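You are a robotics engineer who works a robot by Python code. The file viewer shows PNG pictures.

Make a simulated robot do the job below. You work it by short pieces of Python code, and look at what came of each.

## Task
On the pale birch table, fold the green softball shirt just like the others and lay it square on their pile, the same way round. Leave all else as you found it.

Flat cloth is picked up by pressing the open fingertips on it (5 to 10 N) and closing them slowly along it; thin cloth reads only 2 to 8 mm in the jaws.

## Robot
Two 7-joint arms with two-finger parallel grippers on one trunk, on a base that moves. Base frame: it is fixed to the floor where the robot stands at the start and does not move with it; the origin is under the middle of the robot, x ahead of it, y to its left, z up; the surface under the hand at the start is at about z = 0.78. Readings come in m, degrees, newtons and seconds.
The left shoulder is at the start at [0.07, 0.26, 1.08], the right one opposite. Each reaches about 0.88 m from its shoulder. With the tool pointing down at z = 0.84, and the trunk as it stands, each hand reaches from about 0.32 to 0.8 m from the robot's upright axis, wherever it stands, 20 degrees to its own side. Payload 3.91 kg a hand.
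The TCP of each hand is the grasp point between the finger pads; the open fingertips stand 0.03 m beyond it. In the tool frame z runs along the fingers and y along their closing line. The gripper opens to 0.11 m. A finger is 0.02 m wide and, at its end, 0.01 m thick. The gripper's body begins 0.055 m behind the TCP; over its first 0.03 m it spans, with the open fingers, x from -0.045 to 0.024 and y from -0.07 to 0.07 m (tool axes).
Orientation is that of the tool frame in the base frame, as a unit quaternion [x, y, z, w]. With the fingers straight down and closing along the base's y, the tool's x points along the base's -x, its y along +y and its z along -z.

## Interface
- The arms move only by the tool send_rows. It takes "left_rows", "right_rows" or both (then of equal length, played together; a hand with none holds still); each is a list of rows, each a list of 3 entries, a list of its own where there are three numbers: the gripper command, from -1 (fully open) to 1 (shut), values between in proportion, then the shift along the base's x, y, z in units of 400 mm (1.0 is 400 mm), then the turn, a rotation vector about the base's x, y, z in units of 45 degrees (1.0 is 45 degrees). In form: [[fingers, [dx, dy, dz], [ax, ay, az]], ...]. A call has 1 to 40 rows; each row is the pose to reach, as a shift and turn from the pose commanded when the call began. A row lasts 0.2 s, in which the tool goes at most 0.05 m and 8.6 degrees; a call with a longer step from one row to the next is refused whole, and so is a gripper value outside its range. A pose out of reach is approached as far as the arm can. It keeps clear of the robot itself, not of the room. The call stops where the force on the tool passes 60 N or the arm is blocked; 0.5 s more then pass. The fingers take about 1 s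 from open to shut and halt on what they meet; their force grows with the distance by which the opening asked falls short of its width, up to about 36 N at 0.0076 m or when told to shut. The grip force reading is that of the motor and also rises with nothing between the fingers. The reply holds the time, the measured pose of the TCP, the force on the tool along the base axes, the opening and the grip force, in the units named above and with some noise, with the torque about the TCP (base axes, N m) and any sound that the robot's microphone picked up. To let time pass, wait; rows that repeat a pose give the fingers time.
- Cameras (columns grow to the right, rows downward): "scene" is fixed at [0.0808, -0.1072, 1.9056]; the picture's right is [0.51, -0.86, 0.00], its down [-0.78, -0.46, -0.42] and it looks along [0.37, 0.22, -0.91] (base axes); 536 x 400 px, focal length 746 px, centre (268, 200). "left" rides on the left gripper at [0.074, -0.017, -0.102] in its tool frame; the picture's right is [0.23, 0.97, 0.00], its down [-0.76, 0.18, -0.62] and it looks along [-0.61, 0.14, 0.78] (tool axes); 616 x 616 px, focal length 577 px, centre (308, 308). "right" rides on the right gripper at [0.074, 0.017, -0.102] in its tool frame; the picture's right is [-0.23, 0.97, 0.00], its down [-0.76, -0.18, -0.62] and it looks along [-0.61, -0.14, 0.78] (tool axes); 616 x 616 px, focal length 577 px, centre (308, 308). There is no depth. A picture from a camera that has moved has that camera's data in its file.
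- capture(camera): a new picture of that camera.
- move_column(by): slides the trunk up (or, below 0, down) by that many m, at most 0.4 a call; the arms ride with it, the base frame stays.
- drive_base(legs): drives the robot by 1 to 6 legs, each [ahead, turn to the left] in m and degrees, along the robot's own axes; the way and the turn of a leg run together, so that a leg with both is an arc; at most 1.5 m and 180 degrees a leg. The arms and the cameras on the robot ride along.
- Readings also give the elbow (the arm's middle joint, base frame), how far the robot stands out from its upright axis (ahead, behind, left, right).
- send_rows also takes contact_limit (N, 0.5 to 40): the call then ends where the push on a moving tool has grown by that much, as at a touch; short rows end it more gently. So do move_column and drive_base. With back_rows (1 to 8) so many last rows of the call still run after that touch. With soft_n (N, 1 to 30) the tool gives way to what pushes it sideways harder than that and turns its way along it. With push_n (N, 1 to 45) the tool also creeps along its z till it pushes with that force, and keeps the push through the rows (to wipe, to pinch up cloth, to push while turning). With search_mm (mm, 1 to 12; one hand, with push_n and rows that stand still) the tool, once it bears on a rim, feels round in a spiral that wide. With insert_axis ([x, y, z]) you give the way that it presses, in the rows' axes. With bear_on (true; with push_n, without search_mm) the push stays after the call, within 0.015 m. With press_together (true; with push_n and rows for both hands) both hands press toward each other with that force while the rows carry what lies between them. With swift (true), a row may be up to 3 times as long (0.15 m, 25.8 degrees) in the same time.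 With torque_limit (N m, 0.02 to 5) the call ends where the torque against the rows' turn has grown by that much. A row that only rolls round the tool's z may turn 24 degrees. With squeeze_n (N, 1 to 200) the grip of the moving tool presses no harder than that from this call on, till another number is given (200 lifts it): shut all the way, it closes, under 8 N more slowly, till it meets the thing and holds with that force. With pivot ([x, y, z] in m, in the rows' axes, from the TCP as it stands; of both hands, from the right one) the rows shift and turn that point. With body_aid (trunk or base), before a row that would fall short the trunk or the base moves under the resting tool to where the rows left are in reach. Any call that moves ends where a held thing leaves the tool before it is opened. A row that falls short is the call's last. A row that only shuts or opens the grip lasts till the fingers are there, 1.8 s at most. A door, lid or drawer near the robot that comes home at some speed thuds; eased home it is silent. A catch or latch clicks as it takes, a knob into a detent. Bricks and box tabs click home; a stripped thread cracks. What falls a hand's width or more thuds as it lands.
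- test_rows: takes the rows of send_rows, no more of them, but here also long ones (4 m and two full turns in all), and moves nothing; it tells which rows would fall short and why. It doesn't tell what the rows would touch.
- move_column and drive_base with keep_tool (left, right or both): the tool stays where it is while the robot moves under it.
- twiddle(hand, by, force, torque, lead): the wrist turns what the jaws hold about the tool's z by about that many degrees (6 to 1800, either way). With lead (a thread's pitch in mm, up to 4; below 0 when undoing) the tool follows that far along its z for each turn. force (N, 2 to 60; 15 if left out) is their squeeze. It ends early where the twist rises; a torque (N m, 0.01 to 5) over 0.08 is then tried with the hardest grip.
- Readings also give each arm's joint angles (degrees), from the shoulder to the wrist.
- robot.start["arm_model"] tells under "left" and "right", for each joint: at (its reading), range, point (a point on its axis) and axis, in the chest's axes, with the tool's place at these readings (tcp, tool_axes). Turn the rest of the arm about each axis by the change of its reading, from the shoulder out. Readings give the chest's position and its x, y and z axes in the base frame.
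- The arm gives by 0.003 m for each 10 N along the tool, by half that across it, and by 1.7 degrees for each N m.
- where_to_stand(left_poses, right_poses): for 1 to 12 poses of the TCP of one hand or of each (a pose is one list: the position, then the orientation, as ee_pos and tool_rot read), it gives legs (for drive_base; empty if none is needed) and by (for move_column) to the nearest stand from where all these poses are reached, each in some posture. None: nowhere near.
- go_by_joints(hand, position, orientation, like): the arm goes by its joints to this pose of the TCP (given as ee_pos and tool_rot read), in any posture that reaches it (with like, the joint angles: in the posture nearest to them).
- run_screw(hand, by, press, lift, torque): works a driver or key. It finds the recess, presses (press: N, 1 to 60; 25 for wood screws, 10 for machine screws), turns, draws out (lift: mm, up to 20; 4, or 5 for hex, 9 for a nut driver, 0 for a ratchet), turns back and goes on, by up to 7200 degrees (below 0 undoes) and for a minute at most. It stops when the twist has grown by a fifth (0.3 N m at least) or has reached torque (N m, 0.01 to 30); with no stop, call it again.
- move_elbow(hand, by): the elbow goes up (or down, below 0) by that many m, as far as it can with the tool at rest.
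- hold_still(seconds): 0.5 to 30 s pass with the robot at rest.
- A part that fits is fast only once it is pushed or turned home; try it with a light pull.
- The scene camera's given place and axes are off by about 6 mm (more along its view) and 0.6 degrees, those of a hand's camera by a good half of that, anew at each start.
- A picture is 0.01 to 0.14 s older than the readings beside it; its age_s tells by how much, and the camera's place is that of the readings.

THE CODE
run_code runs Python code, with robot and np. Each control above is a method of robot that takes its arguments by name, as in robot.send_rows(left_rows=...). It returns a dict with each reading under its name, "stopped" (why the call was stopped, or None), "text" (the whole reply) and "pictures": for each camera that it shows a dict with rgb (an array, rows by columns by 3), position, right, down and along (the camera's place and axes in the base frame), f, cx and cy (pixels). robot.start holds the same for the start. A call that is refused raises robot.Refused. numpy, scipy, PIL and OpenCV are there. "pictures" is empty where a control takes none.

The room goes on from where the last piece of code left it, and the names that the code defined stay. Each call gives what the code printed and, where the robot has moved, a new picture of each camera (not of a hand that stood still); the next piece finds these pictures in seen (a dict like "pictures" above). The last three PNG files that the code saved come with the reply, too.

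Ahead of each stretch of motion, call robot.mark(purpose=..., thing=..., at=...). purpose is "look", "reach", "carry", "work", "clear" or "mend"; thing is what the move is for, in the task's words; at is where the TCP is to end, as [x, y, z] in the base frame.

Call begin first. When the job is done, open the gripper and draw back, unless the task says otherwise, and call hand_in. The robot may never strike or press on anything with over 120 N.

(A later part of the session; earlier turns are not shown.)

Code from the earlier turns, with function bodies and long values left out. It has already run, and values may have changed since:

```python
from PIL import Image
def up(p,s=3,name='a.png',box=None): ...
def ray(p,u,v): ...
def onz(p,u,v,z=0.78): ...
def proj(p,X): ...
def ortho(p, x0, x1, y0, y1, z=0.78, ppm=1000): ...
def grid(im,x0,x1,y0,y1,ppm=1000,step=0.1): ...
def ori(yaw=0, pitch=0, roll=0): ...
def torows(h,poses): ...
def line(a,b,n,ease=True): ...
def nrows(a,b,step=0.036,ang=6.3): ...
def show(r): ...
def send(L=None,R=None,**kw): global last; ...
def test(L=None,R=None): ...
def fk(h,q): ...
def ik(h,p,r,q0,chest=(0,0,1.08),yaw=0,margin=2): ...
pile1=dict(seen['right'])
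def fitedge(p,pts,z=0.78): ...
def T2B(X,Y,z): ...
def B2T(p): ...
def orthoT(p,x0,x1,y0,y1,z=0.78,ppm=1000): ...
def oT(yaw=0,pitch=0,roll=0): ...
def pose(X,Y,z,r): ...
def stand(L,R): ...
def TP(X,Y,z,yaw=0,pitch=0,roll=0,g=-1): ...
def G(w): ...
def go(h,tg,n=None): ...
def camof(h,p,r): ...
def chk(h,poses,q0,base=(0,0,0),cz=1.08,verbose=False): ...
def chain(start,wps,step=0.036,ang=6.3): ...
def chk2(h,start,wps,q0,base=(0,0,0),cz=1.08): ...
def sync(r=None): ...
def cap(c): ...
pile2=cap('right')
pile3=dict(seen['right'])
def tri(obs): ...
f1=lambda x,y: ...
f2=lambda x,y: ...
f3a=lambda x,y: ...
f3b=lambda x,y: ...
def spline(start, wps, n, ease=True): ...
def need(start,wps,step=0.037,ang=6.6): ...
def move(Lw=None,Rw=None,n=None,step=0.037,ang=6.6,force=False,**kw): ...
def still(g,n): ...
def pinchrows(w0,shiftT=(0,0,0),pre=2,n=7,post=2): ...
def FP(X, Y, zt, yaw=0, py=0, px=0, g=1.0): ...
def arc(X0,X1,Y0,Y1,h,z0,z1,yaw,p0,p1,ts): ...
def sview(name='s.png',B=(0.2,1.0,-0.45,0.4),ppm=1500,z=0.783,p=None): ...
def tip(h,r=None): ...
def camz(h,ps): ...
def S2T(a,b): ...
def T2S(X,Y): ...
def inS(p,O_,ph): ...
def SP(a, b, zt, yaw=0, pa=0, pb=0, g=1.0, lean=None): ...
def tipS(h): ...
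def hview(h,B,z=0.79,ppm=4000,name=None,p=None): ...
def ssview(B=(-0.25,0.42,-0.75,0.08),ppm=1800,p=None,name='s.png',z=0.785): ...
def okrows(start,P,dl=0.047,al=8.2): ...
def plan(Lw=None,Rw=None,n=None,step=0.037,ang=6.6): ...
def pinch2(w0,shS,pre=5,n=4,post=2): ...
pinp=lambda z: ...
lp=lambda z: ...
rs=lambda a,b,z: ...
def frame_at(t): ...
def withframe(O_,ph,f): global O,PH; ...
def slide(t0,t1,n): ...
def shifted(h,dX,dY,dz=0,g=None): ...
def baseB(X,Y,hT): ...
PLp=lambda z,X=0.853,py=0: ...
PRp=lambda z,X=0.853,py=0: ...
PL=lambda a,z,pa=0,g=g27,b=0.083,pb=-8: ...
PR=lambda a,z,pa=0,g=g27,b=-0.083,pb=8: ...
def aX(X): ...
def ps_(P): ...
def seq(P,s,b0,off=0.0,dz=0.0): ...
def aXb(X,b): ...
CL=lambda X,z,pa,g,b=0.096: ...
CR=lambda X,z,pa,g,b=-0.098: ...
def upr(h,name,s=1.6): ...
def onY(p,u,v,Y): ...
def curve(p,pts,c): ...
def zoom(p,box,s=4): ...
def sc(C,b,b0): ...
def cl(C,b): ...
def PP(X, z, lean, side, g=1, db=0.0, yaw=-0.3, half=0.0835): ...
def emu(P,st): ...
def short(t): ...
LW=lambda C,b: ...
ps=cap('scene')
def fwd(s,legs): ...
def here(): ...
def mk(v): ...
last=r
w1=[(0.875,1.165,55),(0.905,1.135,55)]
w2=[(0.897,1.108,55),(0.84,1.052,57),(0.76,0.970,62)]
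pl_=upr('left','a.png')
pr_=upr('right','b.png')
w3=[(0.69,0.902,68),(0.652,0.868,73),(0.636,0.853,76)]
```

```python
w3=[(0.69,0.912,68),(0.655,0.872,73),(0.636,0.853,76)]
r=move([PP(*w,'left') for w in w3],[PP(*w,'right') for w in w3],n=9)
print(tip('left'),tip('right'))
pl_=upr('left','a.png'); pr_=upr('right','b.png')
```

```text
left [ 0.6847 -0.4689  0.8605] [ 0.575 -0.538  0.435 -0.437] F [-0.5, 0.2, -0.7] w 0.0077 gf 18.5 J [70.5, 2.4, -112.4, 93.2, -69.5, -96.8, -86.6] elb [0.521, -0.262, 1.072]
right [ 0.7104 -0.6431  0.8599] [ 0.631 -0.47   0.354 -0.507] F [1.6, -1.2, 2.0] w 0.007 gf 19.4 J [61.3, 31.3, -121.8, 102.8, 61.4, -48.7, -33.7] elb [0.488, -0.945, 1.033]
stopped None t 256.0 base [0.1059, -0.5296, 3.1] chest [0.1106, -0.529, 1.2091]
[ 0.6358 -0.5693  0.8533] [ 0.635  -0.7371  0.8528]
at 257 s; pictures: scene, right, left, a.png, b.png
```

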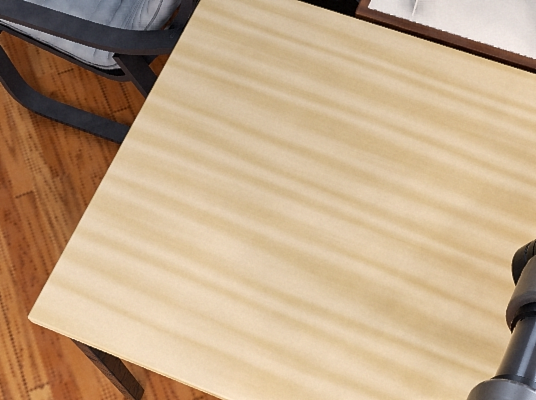

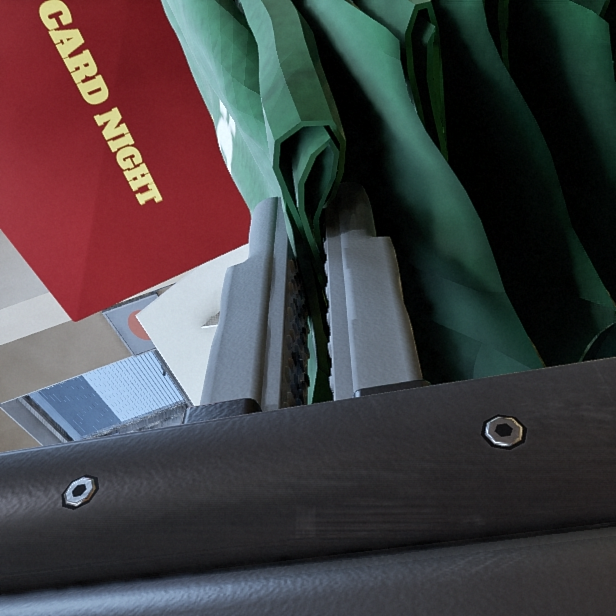

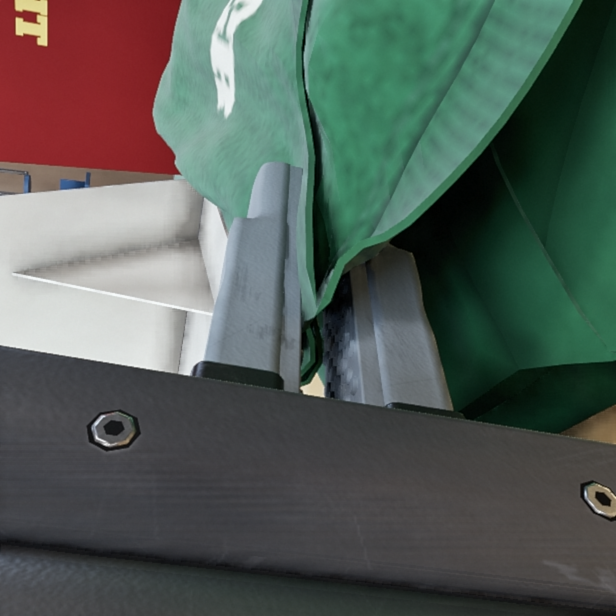

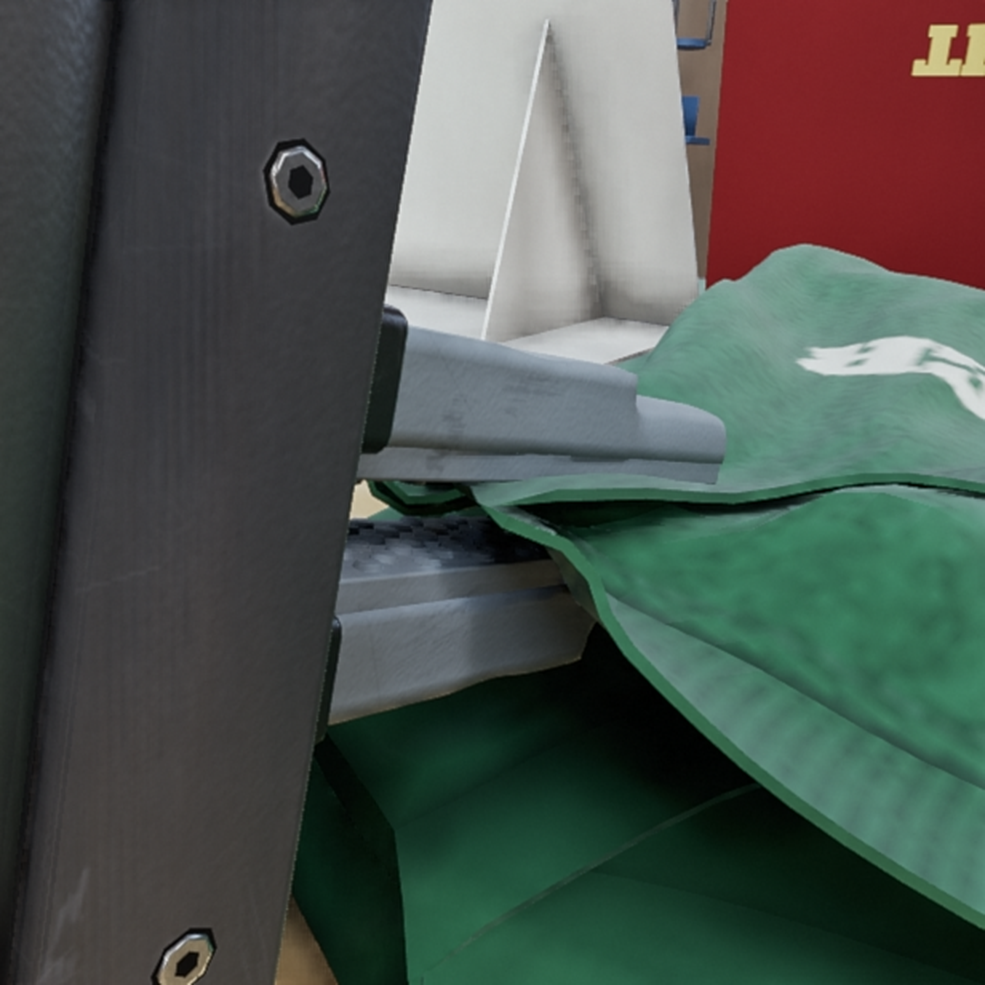

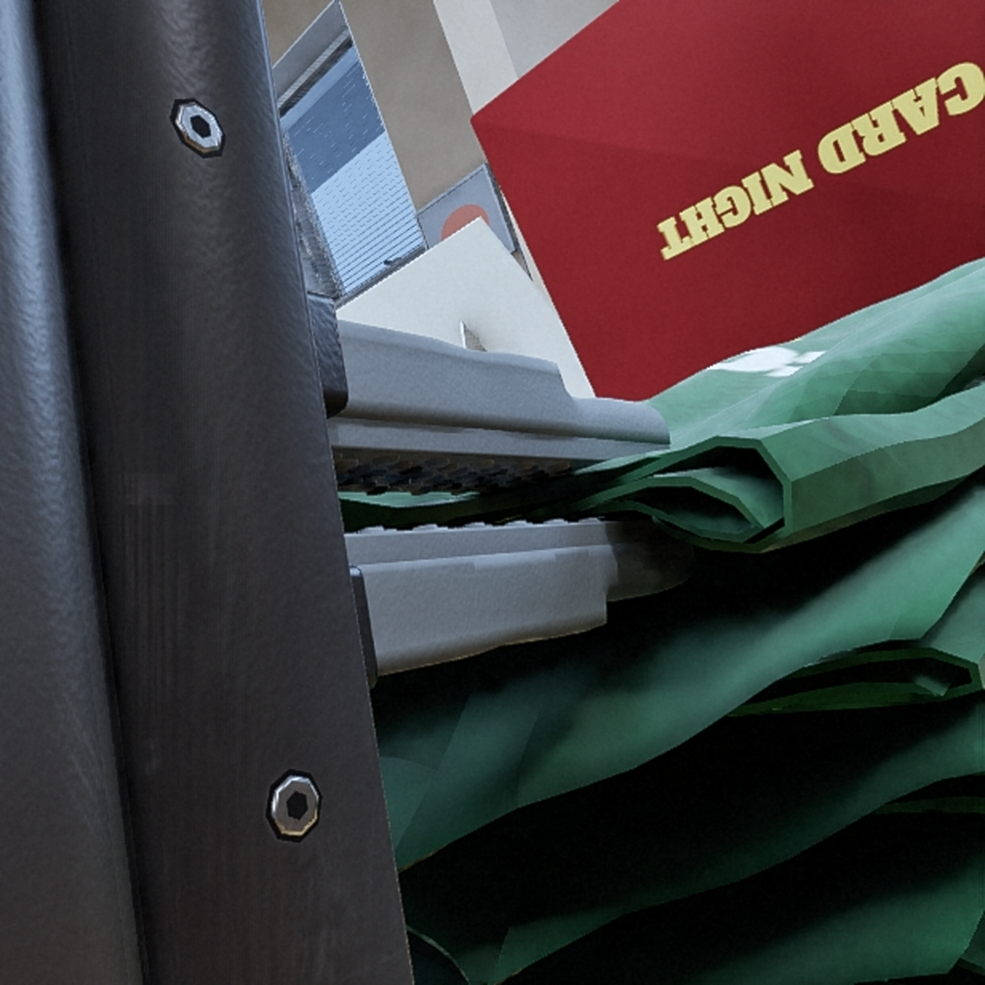

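```python
print(np.round(B2T(pl_['position']),3),np.round(B2T(pr_['position']),3))
print('R',onY(pl_,226,113,-0.555))
for Y in(-0.515,-0.535,-0.555): print(Y,'hump',onY(pl_,153,113,Y),onY(pl_,175,170,Y))
print('letters in right cam',[onY(pr_,*uv,Y) for uv,Y in(((222,105),-0.64),((230,165),-0.6))])
print('right side',[onY(pr_,*uv,-0.782) for uv in((312,120),(285,50),(265,0))])
up(pl_,3,'a.png',box=(120,0,420,260)); up(pr_,3,'b.png',box=(150,0,480,260))
```

```text
[ 0.505 -0.627  0.904] [ 0.517 -0.832  0.865]
R [ 0.7786 -0.555   0.8511]
-0.515 hump [ 0.9011 -0.515   0.875 ] [ 0.8028 -0.515   0.8684]
-0.535 hump [ 0.8305 -0.535   0.8801] [ 0.7497 -0.535   0.8747]
-0.555 hump [ 0.76   -0.555   0.8852] [ 0.6967 -0.555   0.881 ]
letters in right cam [array([ 0.9107, -0.64  ,  0.8616]), array([ 0.8986, -0.6   ,  0.8712])]
right side [array([ 0.6036, -0.782 ,  0.8513]), array([ 0.6325, -0.782 ,  0.8486]), array([ 0.6619, -0.782 ,  0.8461])]
at 257 s; pictures: a.png, b.png
```

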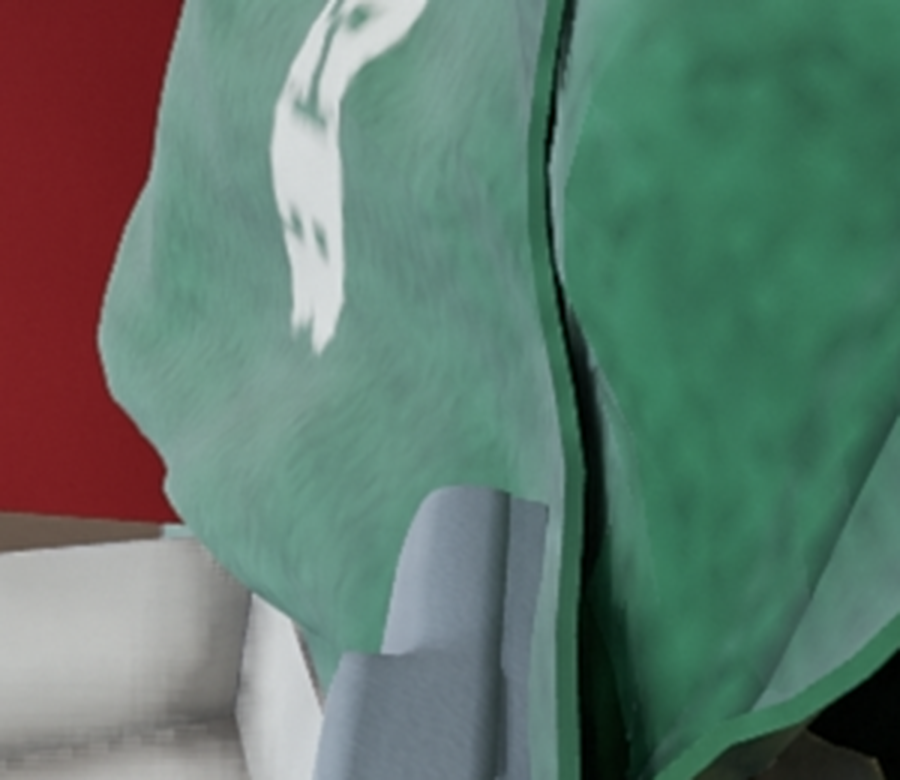

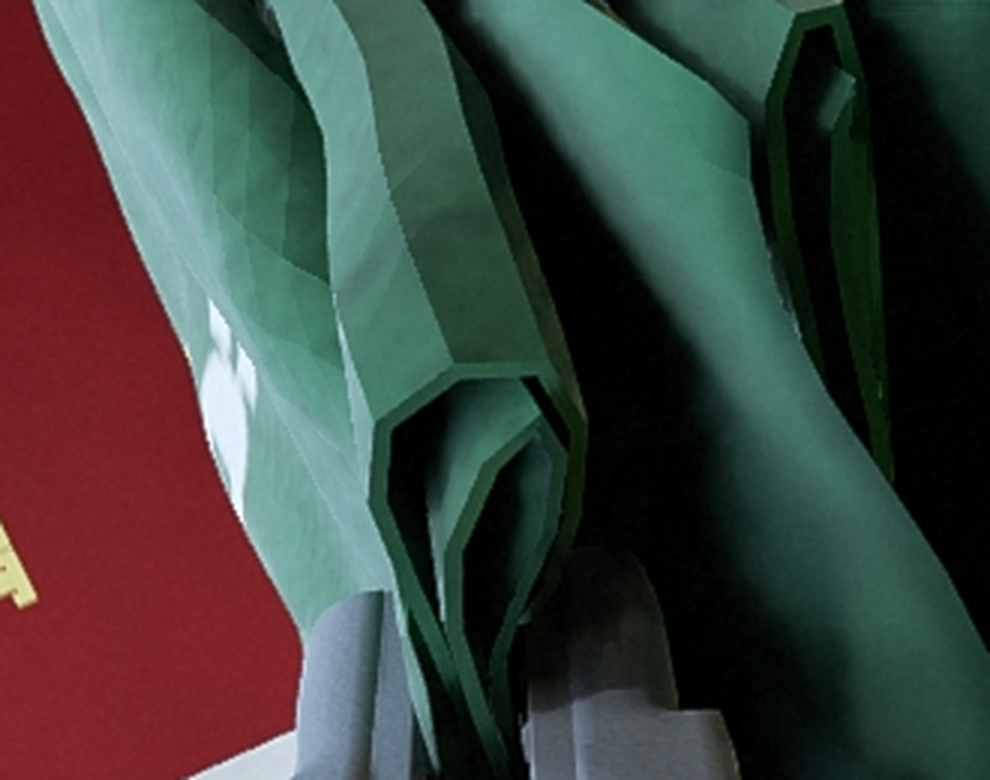

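```python
robot.mark(purpose="clear",thing="green softball shirt (on the pile)",at=T2B(0.52,-0.57,0.865).tolist())
def both(ws): return [PP(X,z,l,'left',g) for X,z,l,g in ws],[PP(X,z,l,'right',g) for X,z,l,g in ws]
L,R=both([(0.636,0.854,76,G(0.014)),(0.636,0.857,76,G(0.024)),(0.636,0.860,76,G(0.034)),(0.636,0.860,76,G(0.036))])
L2,R2=both([(0.628,0.860,76,G(0.036)),(0.612,0.860,75,G(0.036)),(0.594,0.859,74,G(0.036)),(0.575,0.858,72,G(0.036)),(0.556,0.858,70,G(0.036)),(0.545,0.859,68,G(0.036))])
t=test(L+L2,R+R2); print(t)
if t.startswith('every'):
    r=send(L+L2,R+R2,squeeze_n=200); show(r); print(tip('left'),tip('right'))
    pl_=upr('left','a.png'); pr_=upr('right','b.png')
```

```text
every row is in reach
left [ 0.5956 -0.4845  0.8709] [ 0.608 -0.561  0.402 -0.392] F [-1.1, 0.5, -0.1] w 0.0363 gf 0.0 J [51.3, 10.3, -88.4, 111.5, -60.8, -109.2, -119.8] elb [0.461, -0.215, 0.974]
right [ 0.6218 -0.6576  0.8714] [ 0.658 -0.499  0.317 -0.466] F [1.3, -1.3, 5.0] w 0.0363 gf 0.1 J [46.4, 37.2, -107.9, 122.6, 70.4, -53.1, -61.6] elb [0.427, -0.979, 0.983]
stopped None t 259.2 base [0.1059, -0.5296, 3.1] chest [0.11, -0.5289, 1.2098]
[ 0.5441 -0.5715  0.8598] [ 0.544  -0.7383  0.8605]
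at 260 s; pictures: scene, right, left, a.png, b.png
```

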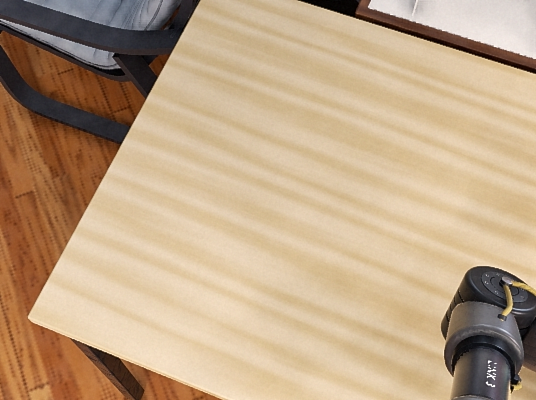

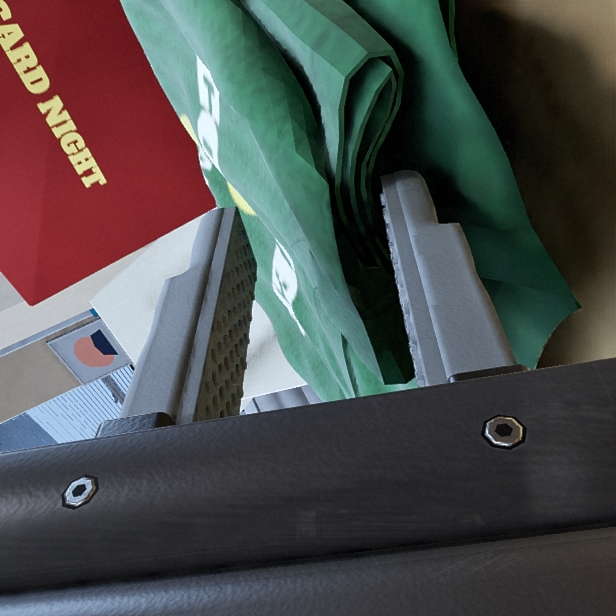

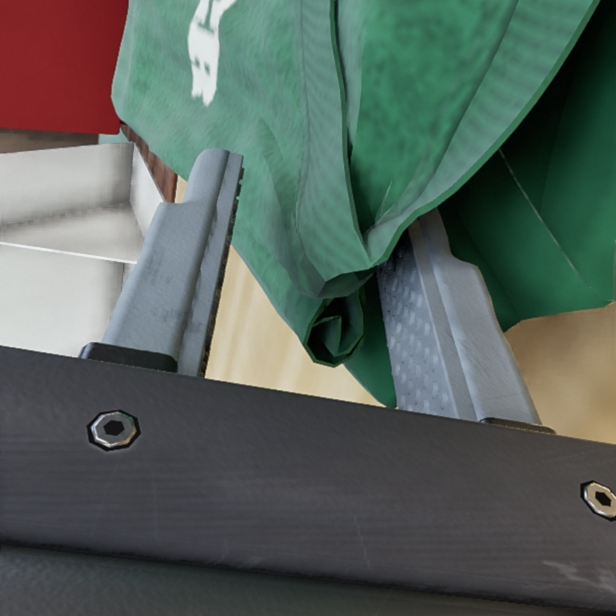

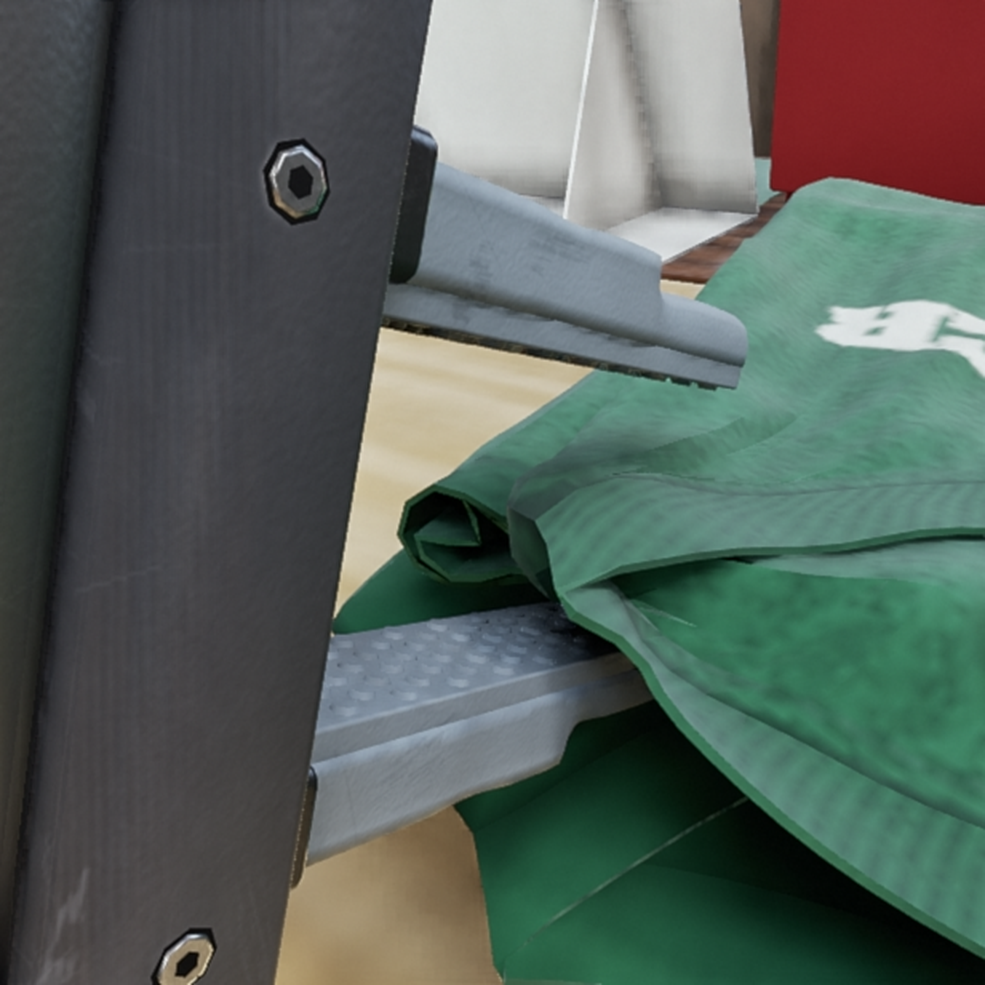

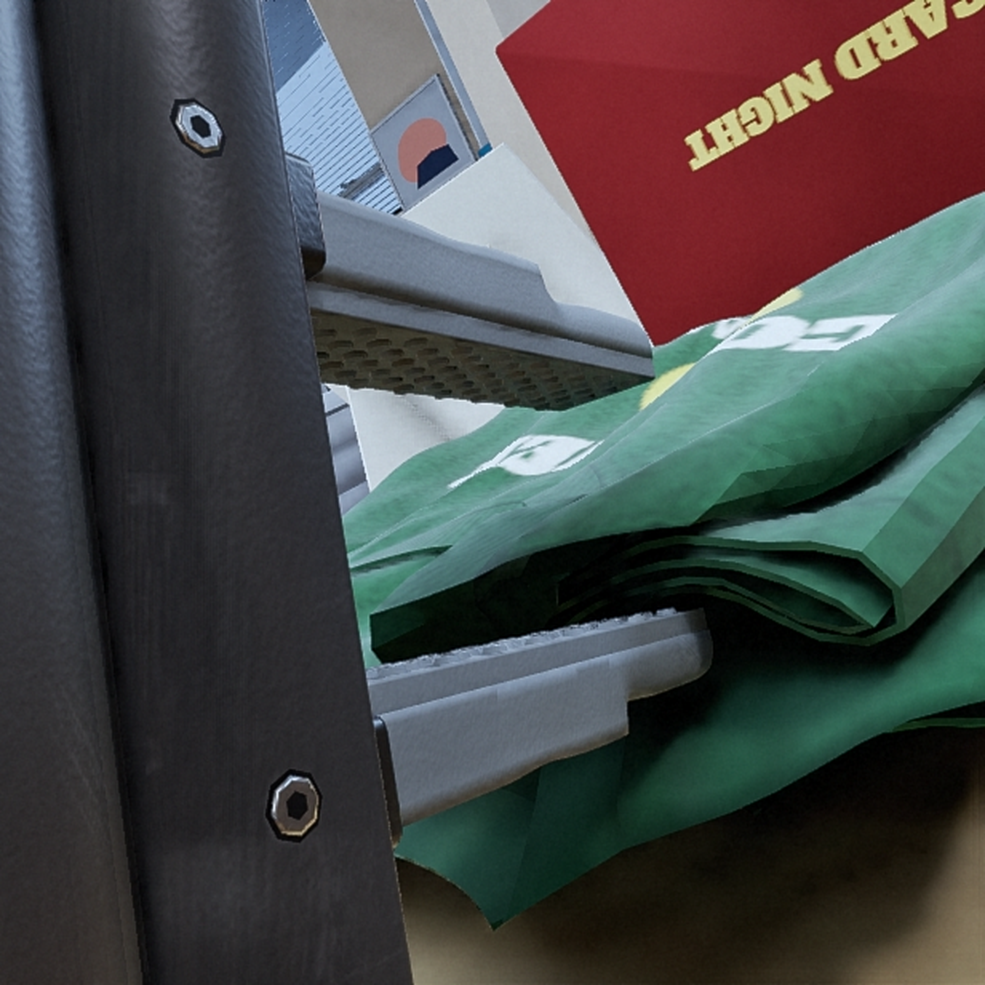

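```python
print('R hem corner',[onY(pr_,*uv,-0.782) for uv in((385,54),(398,62))], np.round(B2T(onz(pr_,385,54,0.842)),4))
print('R collar tip',[onY(pr_,384,384,Y) for Y in(-0.71,-0.72,-0.73)])
print('L hem corner',[onY(pl_,331,366,Y) for Y in(-0.53,-0.535)],np.round(B2T(onz(pl_,331,366,0.842)),4))
print('L collar tip',[onY(pl_,372,266,Y) for Y in(-0.585,-0.59)])
print('pile tip R',[np.round(B2T(onz(pr_,581,307,z)),4) for z in(0.82,0.825)],'pile tip L',[np.round(B2T(onz(pl_,503,331,z)),4) for z in(0.82,0.825)])
print('R letter',[onY(pl_,203,100,Y) for Y in(-0.555,-0.56,-0.565)])
print(last['text'])
```

```text
R hem corner [array([ 0.526 , -0.782 ,  0.8423]), array([ 0.5214, -0.782 ,  0.8421])] [ 0.5266 -0.7817  0.842 ]
R collar tip [array([ 0.5075, -0.71  ,  0.8622]), array([ 0.5011, -0.72  ,  0.8644]), array([ 0.4947, -0.73  ,  0.8666])]
L hem corner [array([ 0.5327, -0.53  ,  0.846 ]), array([ 0.527 , -0.535 ,  0.8501])] [ 0.5381 -0.5252  0.842 ]
L collar tip [array([ 0.4968, -0.585 ,  0.8707]), array([ 0.4883, -0.59  ,  0.8771])]
pile tip R [array([ 0.4904, -0.7284,  0.82  ]), array([ 0.486 , -0.7359,  0.825 ])] pile tip L [array([ 0.5041, -0.5623,  0.82  ]), array([ 0.5003, -0.5654,  0.825 ])]
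R letter [array([ 0.711 , -0.555 ,  0.8419]), array([ 0.6914, -0.56  ,  0.8477]), array([ 0.6719, -0.565 ,  0.8535])]
time_s: 259.2
left_ee_pos: [0.5956, -0.4845, 0.8709]
left_tool_rot: [0.608, -0.561, 0.402, -0.392]
left_contact_force: [-1.1, 0.5, -0.1]
left_wrist_torque: [-0.01, -0.09, -0.03]
left_gripper_width: 0.0363
left_grip_force: 0.0
left_joint angles: [51.3, 10.3, -88.4, 111.5, -60.8, -109.2, -119.8]
left_elbow: [0.461, -0.215, 0.974]
right_ee_pos: [0.6218, -0.6576, 0.8714]
right_tool_rot: [0.658, -0.499, 0.317, -0.466]
right_contact_force: [1.3, -1.3, 5.0]
right_wrist_torque: [0.02, 0.2, 0.25]
right_gripper_width: 0.0363
right_grip_force: 0.1
right_joint angles: [46.4, 37.2, -107.9, 122.6, 70.4, -53.1, -61.6]
right_elbow: [0.427, -0.979, 0.983]
left joints allow a turn about the tool's z of: [50.0, -90.0]
right joints allow a turn about the tool's z of: [240.0, -110.0]
trunk travel left (down, up): [-0.72, 0.22]
robot x, y, heading: [0.1059, -0.5296, 3.1]
stands out: [0.54, 0.28, 0.36, 0.54]
chest position: [0.11, -0.5289, 1.2098]
chest axes: [[0.9988, 0.0486, 0.0001], [-0.0486, 0.9988, -0.0002], [-0.0002, 0.0002, 1.0]]
at 260 s; pictures: none, as the robot has not moved
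```

```python
Image.fromarray(np.hstack([zoom(pile1,(130,10,430,260),3)])).save('c.png')
Image.fromarray(np.hstack([zoom(pl_,(330,120,616,420),3)])).save('a.png')
Image.fromarray(np.hstack([zoom(pr_,(360,0,616,390),3)])).save('b.png')
```

```text
at 260 s; pictures: c.png, a.png, b.png
```

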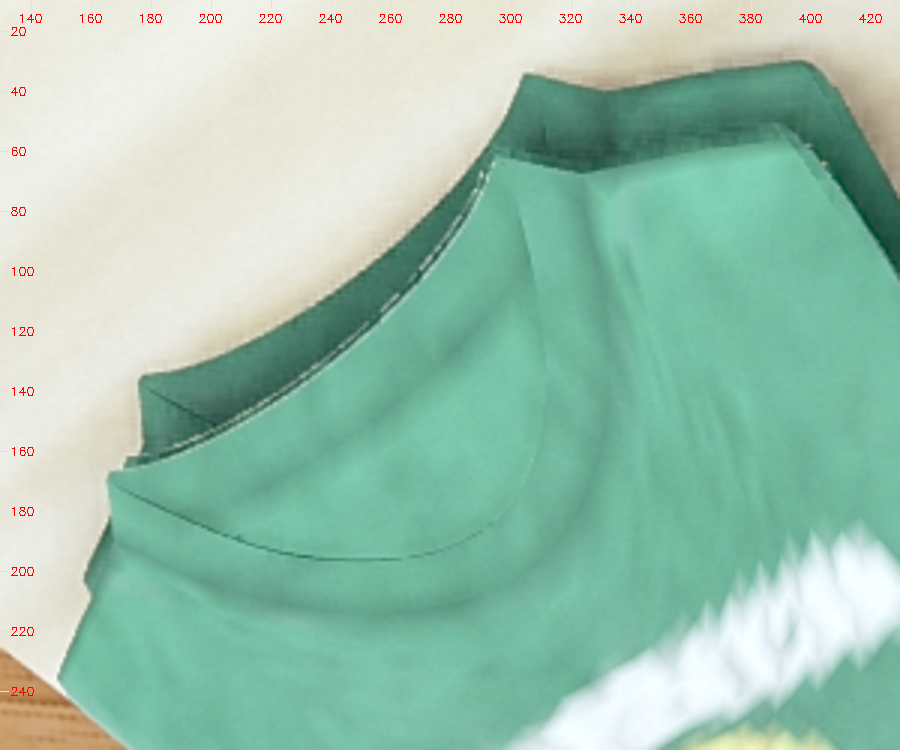

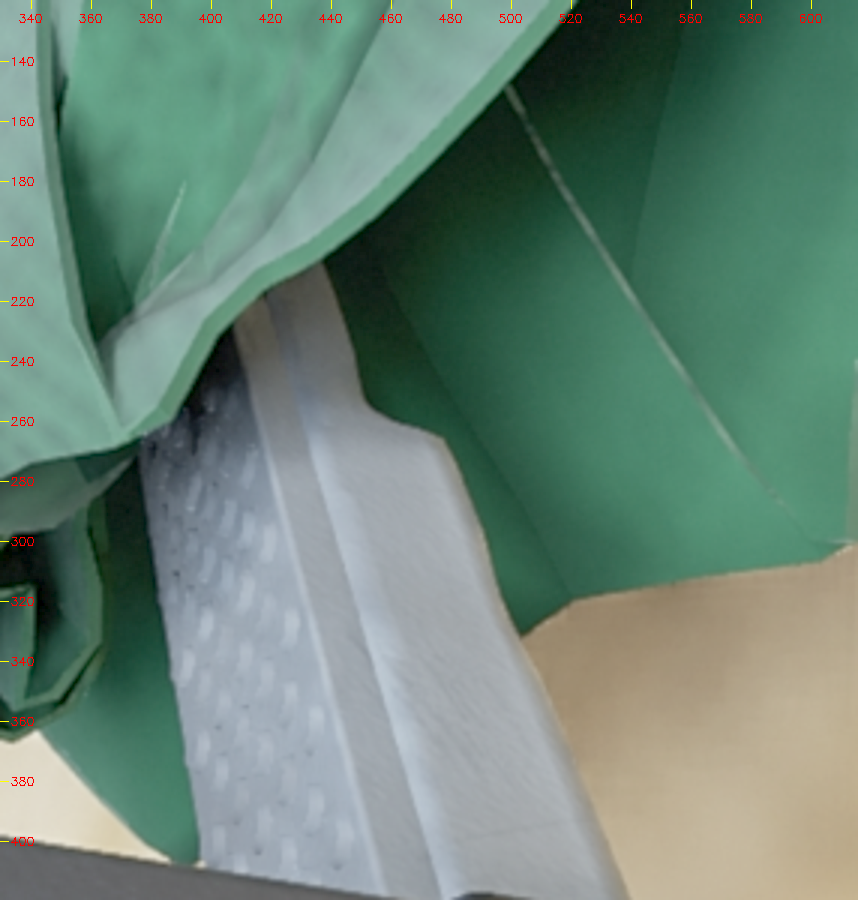

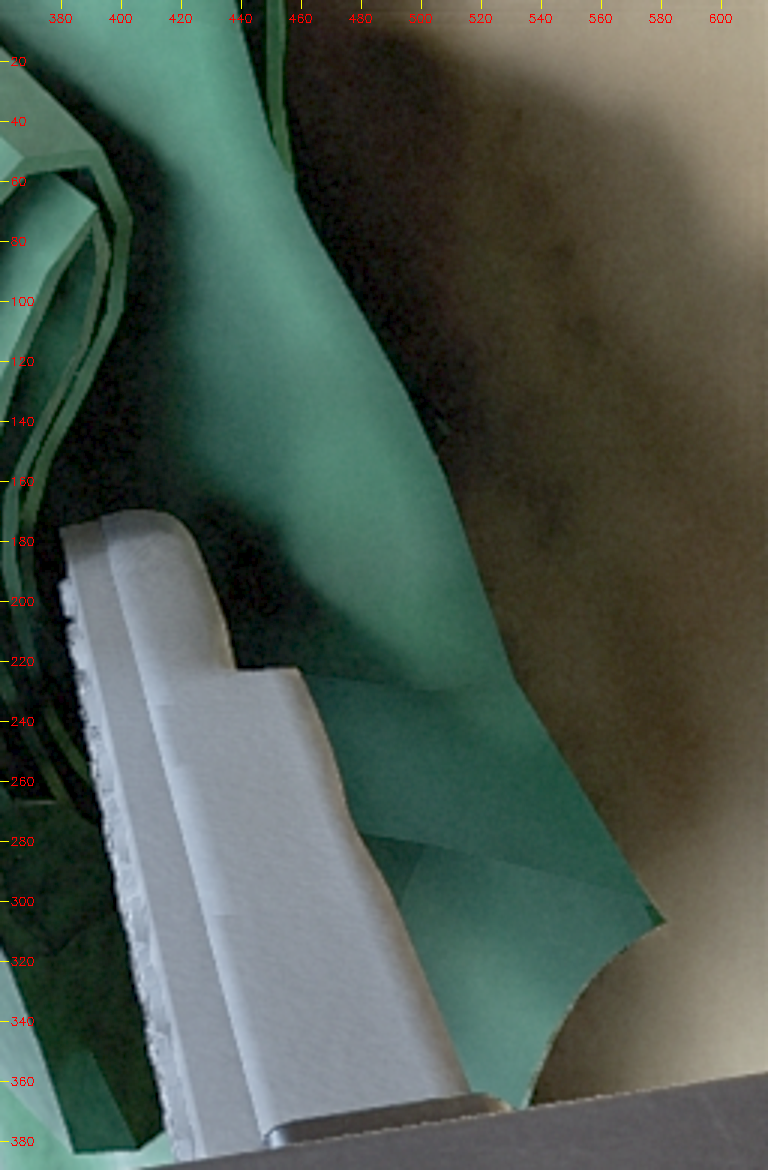

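```python
tL0=tri([(pile1,(294,61)),(pile3,(184,222))]); print('old L tip',tL0, tri([(pile1,(167,167)),(pile2,(190,62))]))
print('old L shoulder',tri([(pile1,(391,55)),(pile3,(331,217))]))
for z in(0.817,0.82,0.823): print(z,'now L tip',np.round(B2T(onz(pl_,610,302,z)),4),'now R tip',np.round(B2T(onz(pr_,581,307,z)),4))
for z in(0.826,0.83): print(z,'now L shoulder',np.round(B2T(onz(pl_,390,408,z)),4))
r=robot.hold_still(seconds=0.5); last=r; print(r['text'][:900])
```

```text
old L tip (array([ 0.568 , -0.5796,  0.8207]), [[1.0, 0.3], [-1.6, -0.2]]) (array([ 0.5784, -0.7298,  0.8112]), [[0.3, 0.1], [-0.2, -0.1]])
old L shoulder (array([ 0.6046, -0.5169,  0.8304]), [[2.4, 0.1], [-3.5, -0.2]])
0.817 now L tip [ 0.4857 -0.5832  0.817 ] now R tip [ 0.4931 -0.7239  0.817 ]
0.82 now L tip [ 0.4839 -0.5845  0.82  ] now R tip [ 0.4904 -0.7284  0.82  ]
0.823 now L tip [ 0.4822 -0.5857  0.823 ] now R tip [ 0.4877 -0.7329  0.823 ]
0.826 now L shoulder [ 0.5239 -0.5186  0.826 ]
0.83 now L shoulder [ 0.5199 -0.5229  0.83  ]
time_s: 260.1
left_ee_pos: [0.5956, -0.4845, 0.8709]
left_tool_rot: [0.609, -0.56, 0.403, -0.391]
left_contact_force: [-1.5, 0.2, 0.1]
left_mean force: [-1.35, 0.3, 0.21]
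left_wrist_torque: [0.0, -0.1, -0.02]
left_gripper_width: 0.0363
left_grip_force: 0.0
left_joint angles: [51.4, 10.3, -88.4, 111.6, -60.9, -109.1, -119.8]
left_elbow: [0.461, -0.215, 0.975]
right_ee_pos: [0.6218, -0.6577, 0.8714]
right_tool_rot: [0.658, -0.499, 0.317, -0.466]
right_contact_force: [2.4, -1.0, 4.9]
right_mean force: [2.17, -0.95, 4.82]
right_wrist_torque: [0.03, 0.2, 0.29]
right_gripper_width: 0.0363
right_grip_force: 0.0
right_joint angles: [46.4, 37.2, -107.9, 122.6, 70.4, -53.0, -61.5]
right_elbow: [0.427, -0.98, 0.983]
trunk travel left (down, up): [-0.72, 0.22]
robot x, y, heading: [0.1059, -0.5296, 3.1]
stands out: [0.54, 0.28, 0.36, 0.54]
chest position: [0.11, -0.529, 1.2098]
chest axes: [[0.9988,
at 260 s; pictures: scene
```

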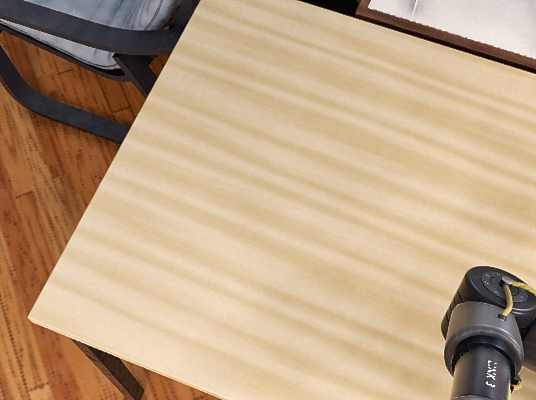

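```python
robot.mark(purpose="mend",thing="top shirt of the pile (slide back)",at=T2B(0.60,-0.57,0.87).tolist())
g36=G(0.036)
r=move([PP(0.58,0.8585,68,'left',g36,db=0.0005)],[PP(0.58,0.859,68,'right',g36,db=0.0005)],n=6)
print(tip('left'),tip('right'))
pl_=cap('left'); pr_=cap('right')
```

```text
left [ 0.6299 -0.4781  0.8708] [ 0.608 -0.56   0.404 -0.392] F [-1.4, 0.5, 0.3] w 0.0363 gf 0.1 J [57.3, 10.1, -91.7, 106.7, -63.4, -102.7, -113.0] elb [0.483, -0.215, 1.005]
right [ 0.6539 -0.6521  0.8715] [ 0.659 -0.5    0.316 -0.464] F [-3.1, -2.9, 5.6] w 0.0363 gf 0.0 J [51.5, 37.5, -107.6, 117.6, 57.9, -54.9, -47.6] elb [0.445, -0.981, 1.004]
stopped None t 261.7 base [0.1059, -0.5296, 3.1] chest [0.1091, -0.5293, 1.2098]
[ 0.579  -0.5704  0.8598] [ 0.5765 -0.7377  0.8604]
at 262 s; pictures: scene, right, left
```

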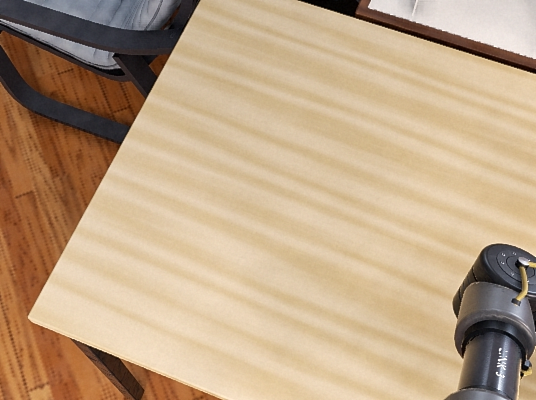

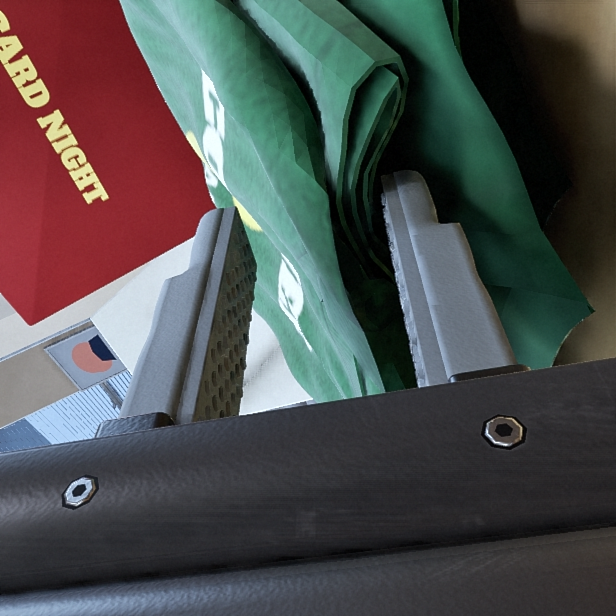

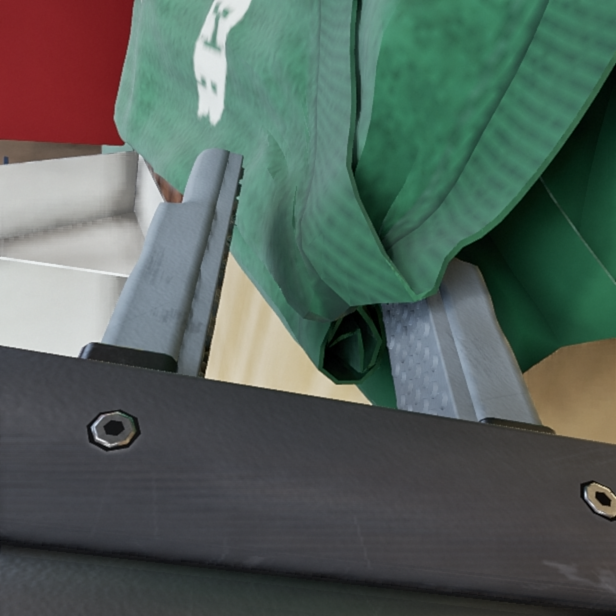

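```python
print('R tip',np.round(B2T(onz(pr_,594,310,0.817)),4))
print('L notch',np.round(B2T(onz(pl_,556,350,0.823)),4))
pold=seen['left']
Image.fromarray(np.hstack([zoom(pl_,(330,120,616,420),3)])).save('a.png')
Image.fromarray(np.hstack([zoom(pr_,(360,0,616,390),3)])).save('b.png')
```

```text
R tip [ 0.5219 -0.7258  0.817 ]
L notch [ 0.522  -0.5687  0.823 ]
at 262 s; pictures: a.png, b.png
```

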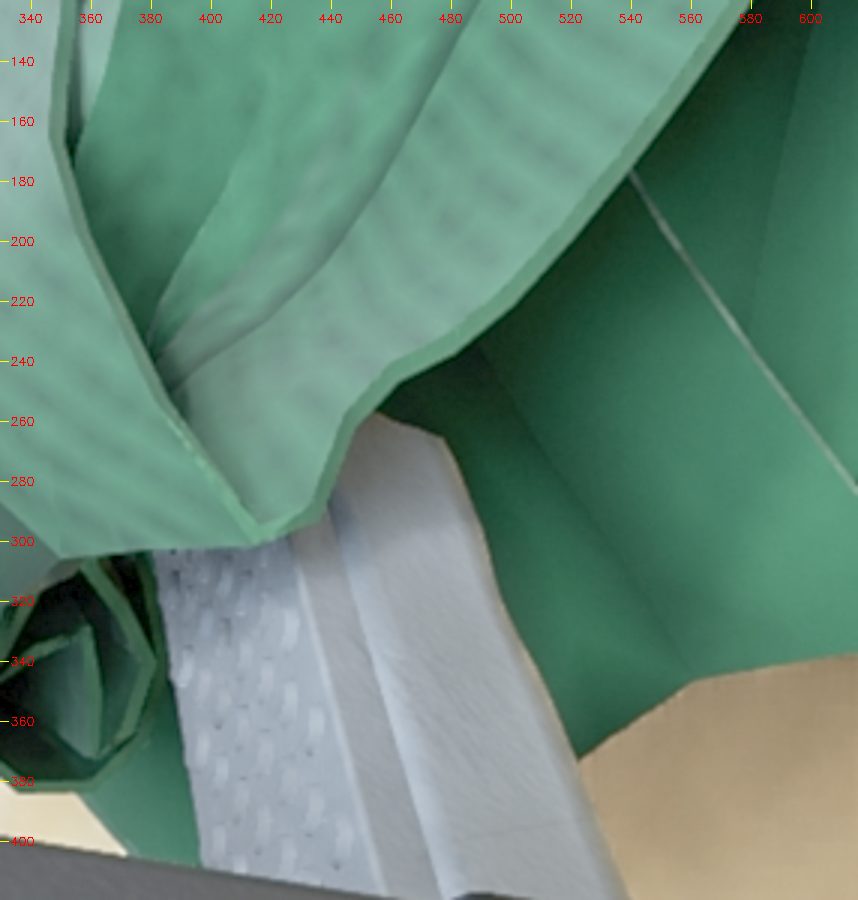

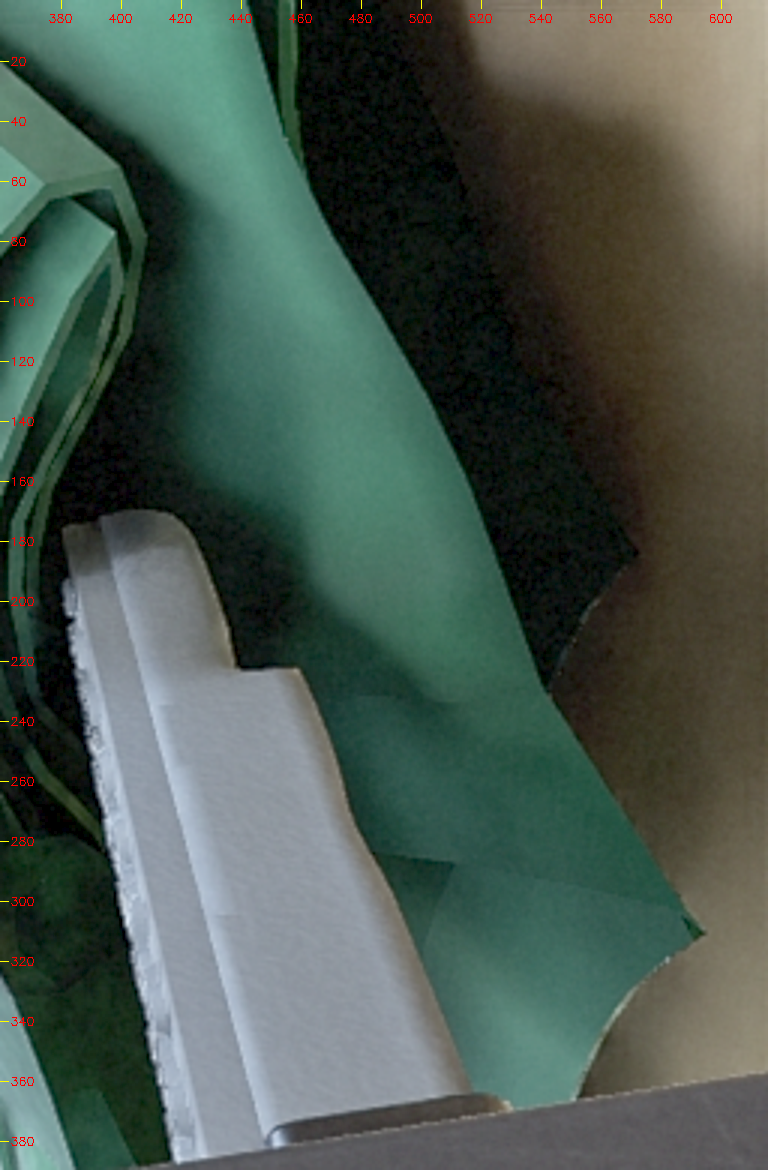

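```python
print('old bottom tips',tri([(pile1,(177,135)),(pile2,(198,40))]),tri([(pile1,(305,34)),(pile3,(197,154))]))
print('old mid L tip',tri([(pile1,(295,58)),(pile3,(184,198))]))
print('old bottom R tip 3',tri([(pile1,(177,135)),(pile3,(41,255))]))
for z in(0.783,0.787,0.80): print(z,np.round(B2T(onz(pr_,573,184,z)),4))
print('L notch now',np.round(B2T(onz(pl_,562,347,0.823)),4))
print('old L notch',tri([(pile1,(325,67)),(pile3,(215,226))]))
```

```text
old bottom tips (array([ 0.5764, -0.7209,  0.7712]), [[0.7, 0.2], [-0.5, -0.2]]) (array([ 0.5707, -0.5705,  0.7813]), [[0.1, 0.0], [-0.2, -0.0]])
old mid L tip (array([ 0.5732, -0.5832,  0.8018]), [[-0.2, -0.1], [0.2, 0.0]])
old bottom R tip 3 (array([ 0.5727, -0.7165,  0.7801]), [[0.1, 0.1], [-0.3, -0.0]])
0.783 [ 0.5669 -0.7168  0.783 ]
0.787 [ 0.5629 -0.7211  0.787 ]
0.8 [ 0.5501 -0.7352  0.8   ]
L notch now [ 0.5212 -0.5702  0.823 ]
old L notch (array([ 0.581 , -0.5653,  0.8246]), [[-4.3, -1.2], [6.5, 1.1]])
at 262 s; pictures: none, as the robot has not moved
```

```python
r=move([PP(0.582,0.857,68,'left',g36,db=0.0005),PP(0.618,0.857,68,'left',g36,db=0.001)],[PP(0.581,0.859,68,'right',g36,db=0.0005),PP(0.610,0.859,68,'right',g36,db=0.001)],n=7)
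print(tip('left'),tip('right'))
pl_=cap('left'); pr_=cap('right')
Image.fromarray(np.hstack([zoom(pl_,(330,120,616,420),3)])).save('a.png')
Image.fromarray(np.hstack([zoom(pr_,(360,0,616,390),3)])).save('b.png')
```

```text
left [ 0.6665 -0.471   0.87  ] [ 0.609 -0.56   0.402 -0.392] F [-4.3, 0.9, 3.5] w 0.0363 gf 0.0 J [65.7, 8.6, -99.2, 101.1, -64.8, -94.6, -103.6] elb [0.509, -0.223, 1.049]
right [ 0.6849 -0.6458  0.8709] [ 0.659 -0.5    0.316 -0.465] F [0.2, -2.0, 2.9] w 0.0365 gf 0.1 J [55.8, 37.0, -107.4, 112.7, 46.9, -54.9, -35.4] elb [0.462, -0.977, 1.022]
stopped None t 263.6 base [0.1059, -0.5296, 3.1] chest [0.1091, -0.5292, 1.2092]
[ 0.6163 -0.5687  0.8589] [ 0.6081 -0.7361  0.8599]
at 264 s; pictures: scene, right, left, a.png, b.png
```

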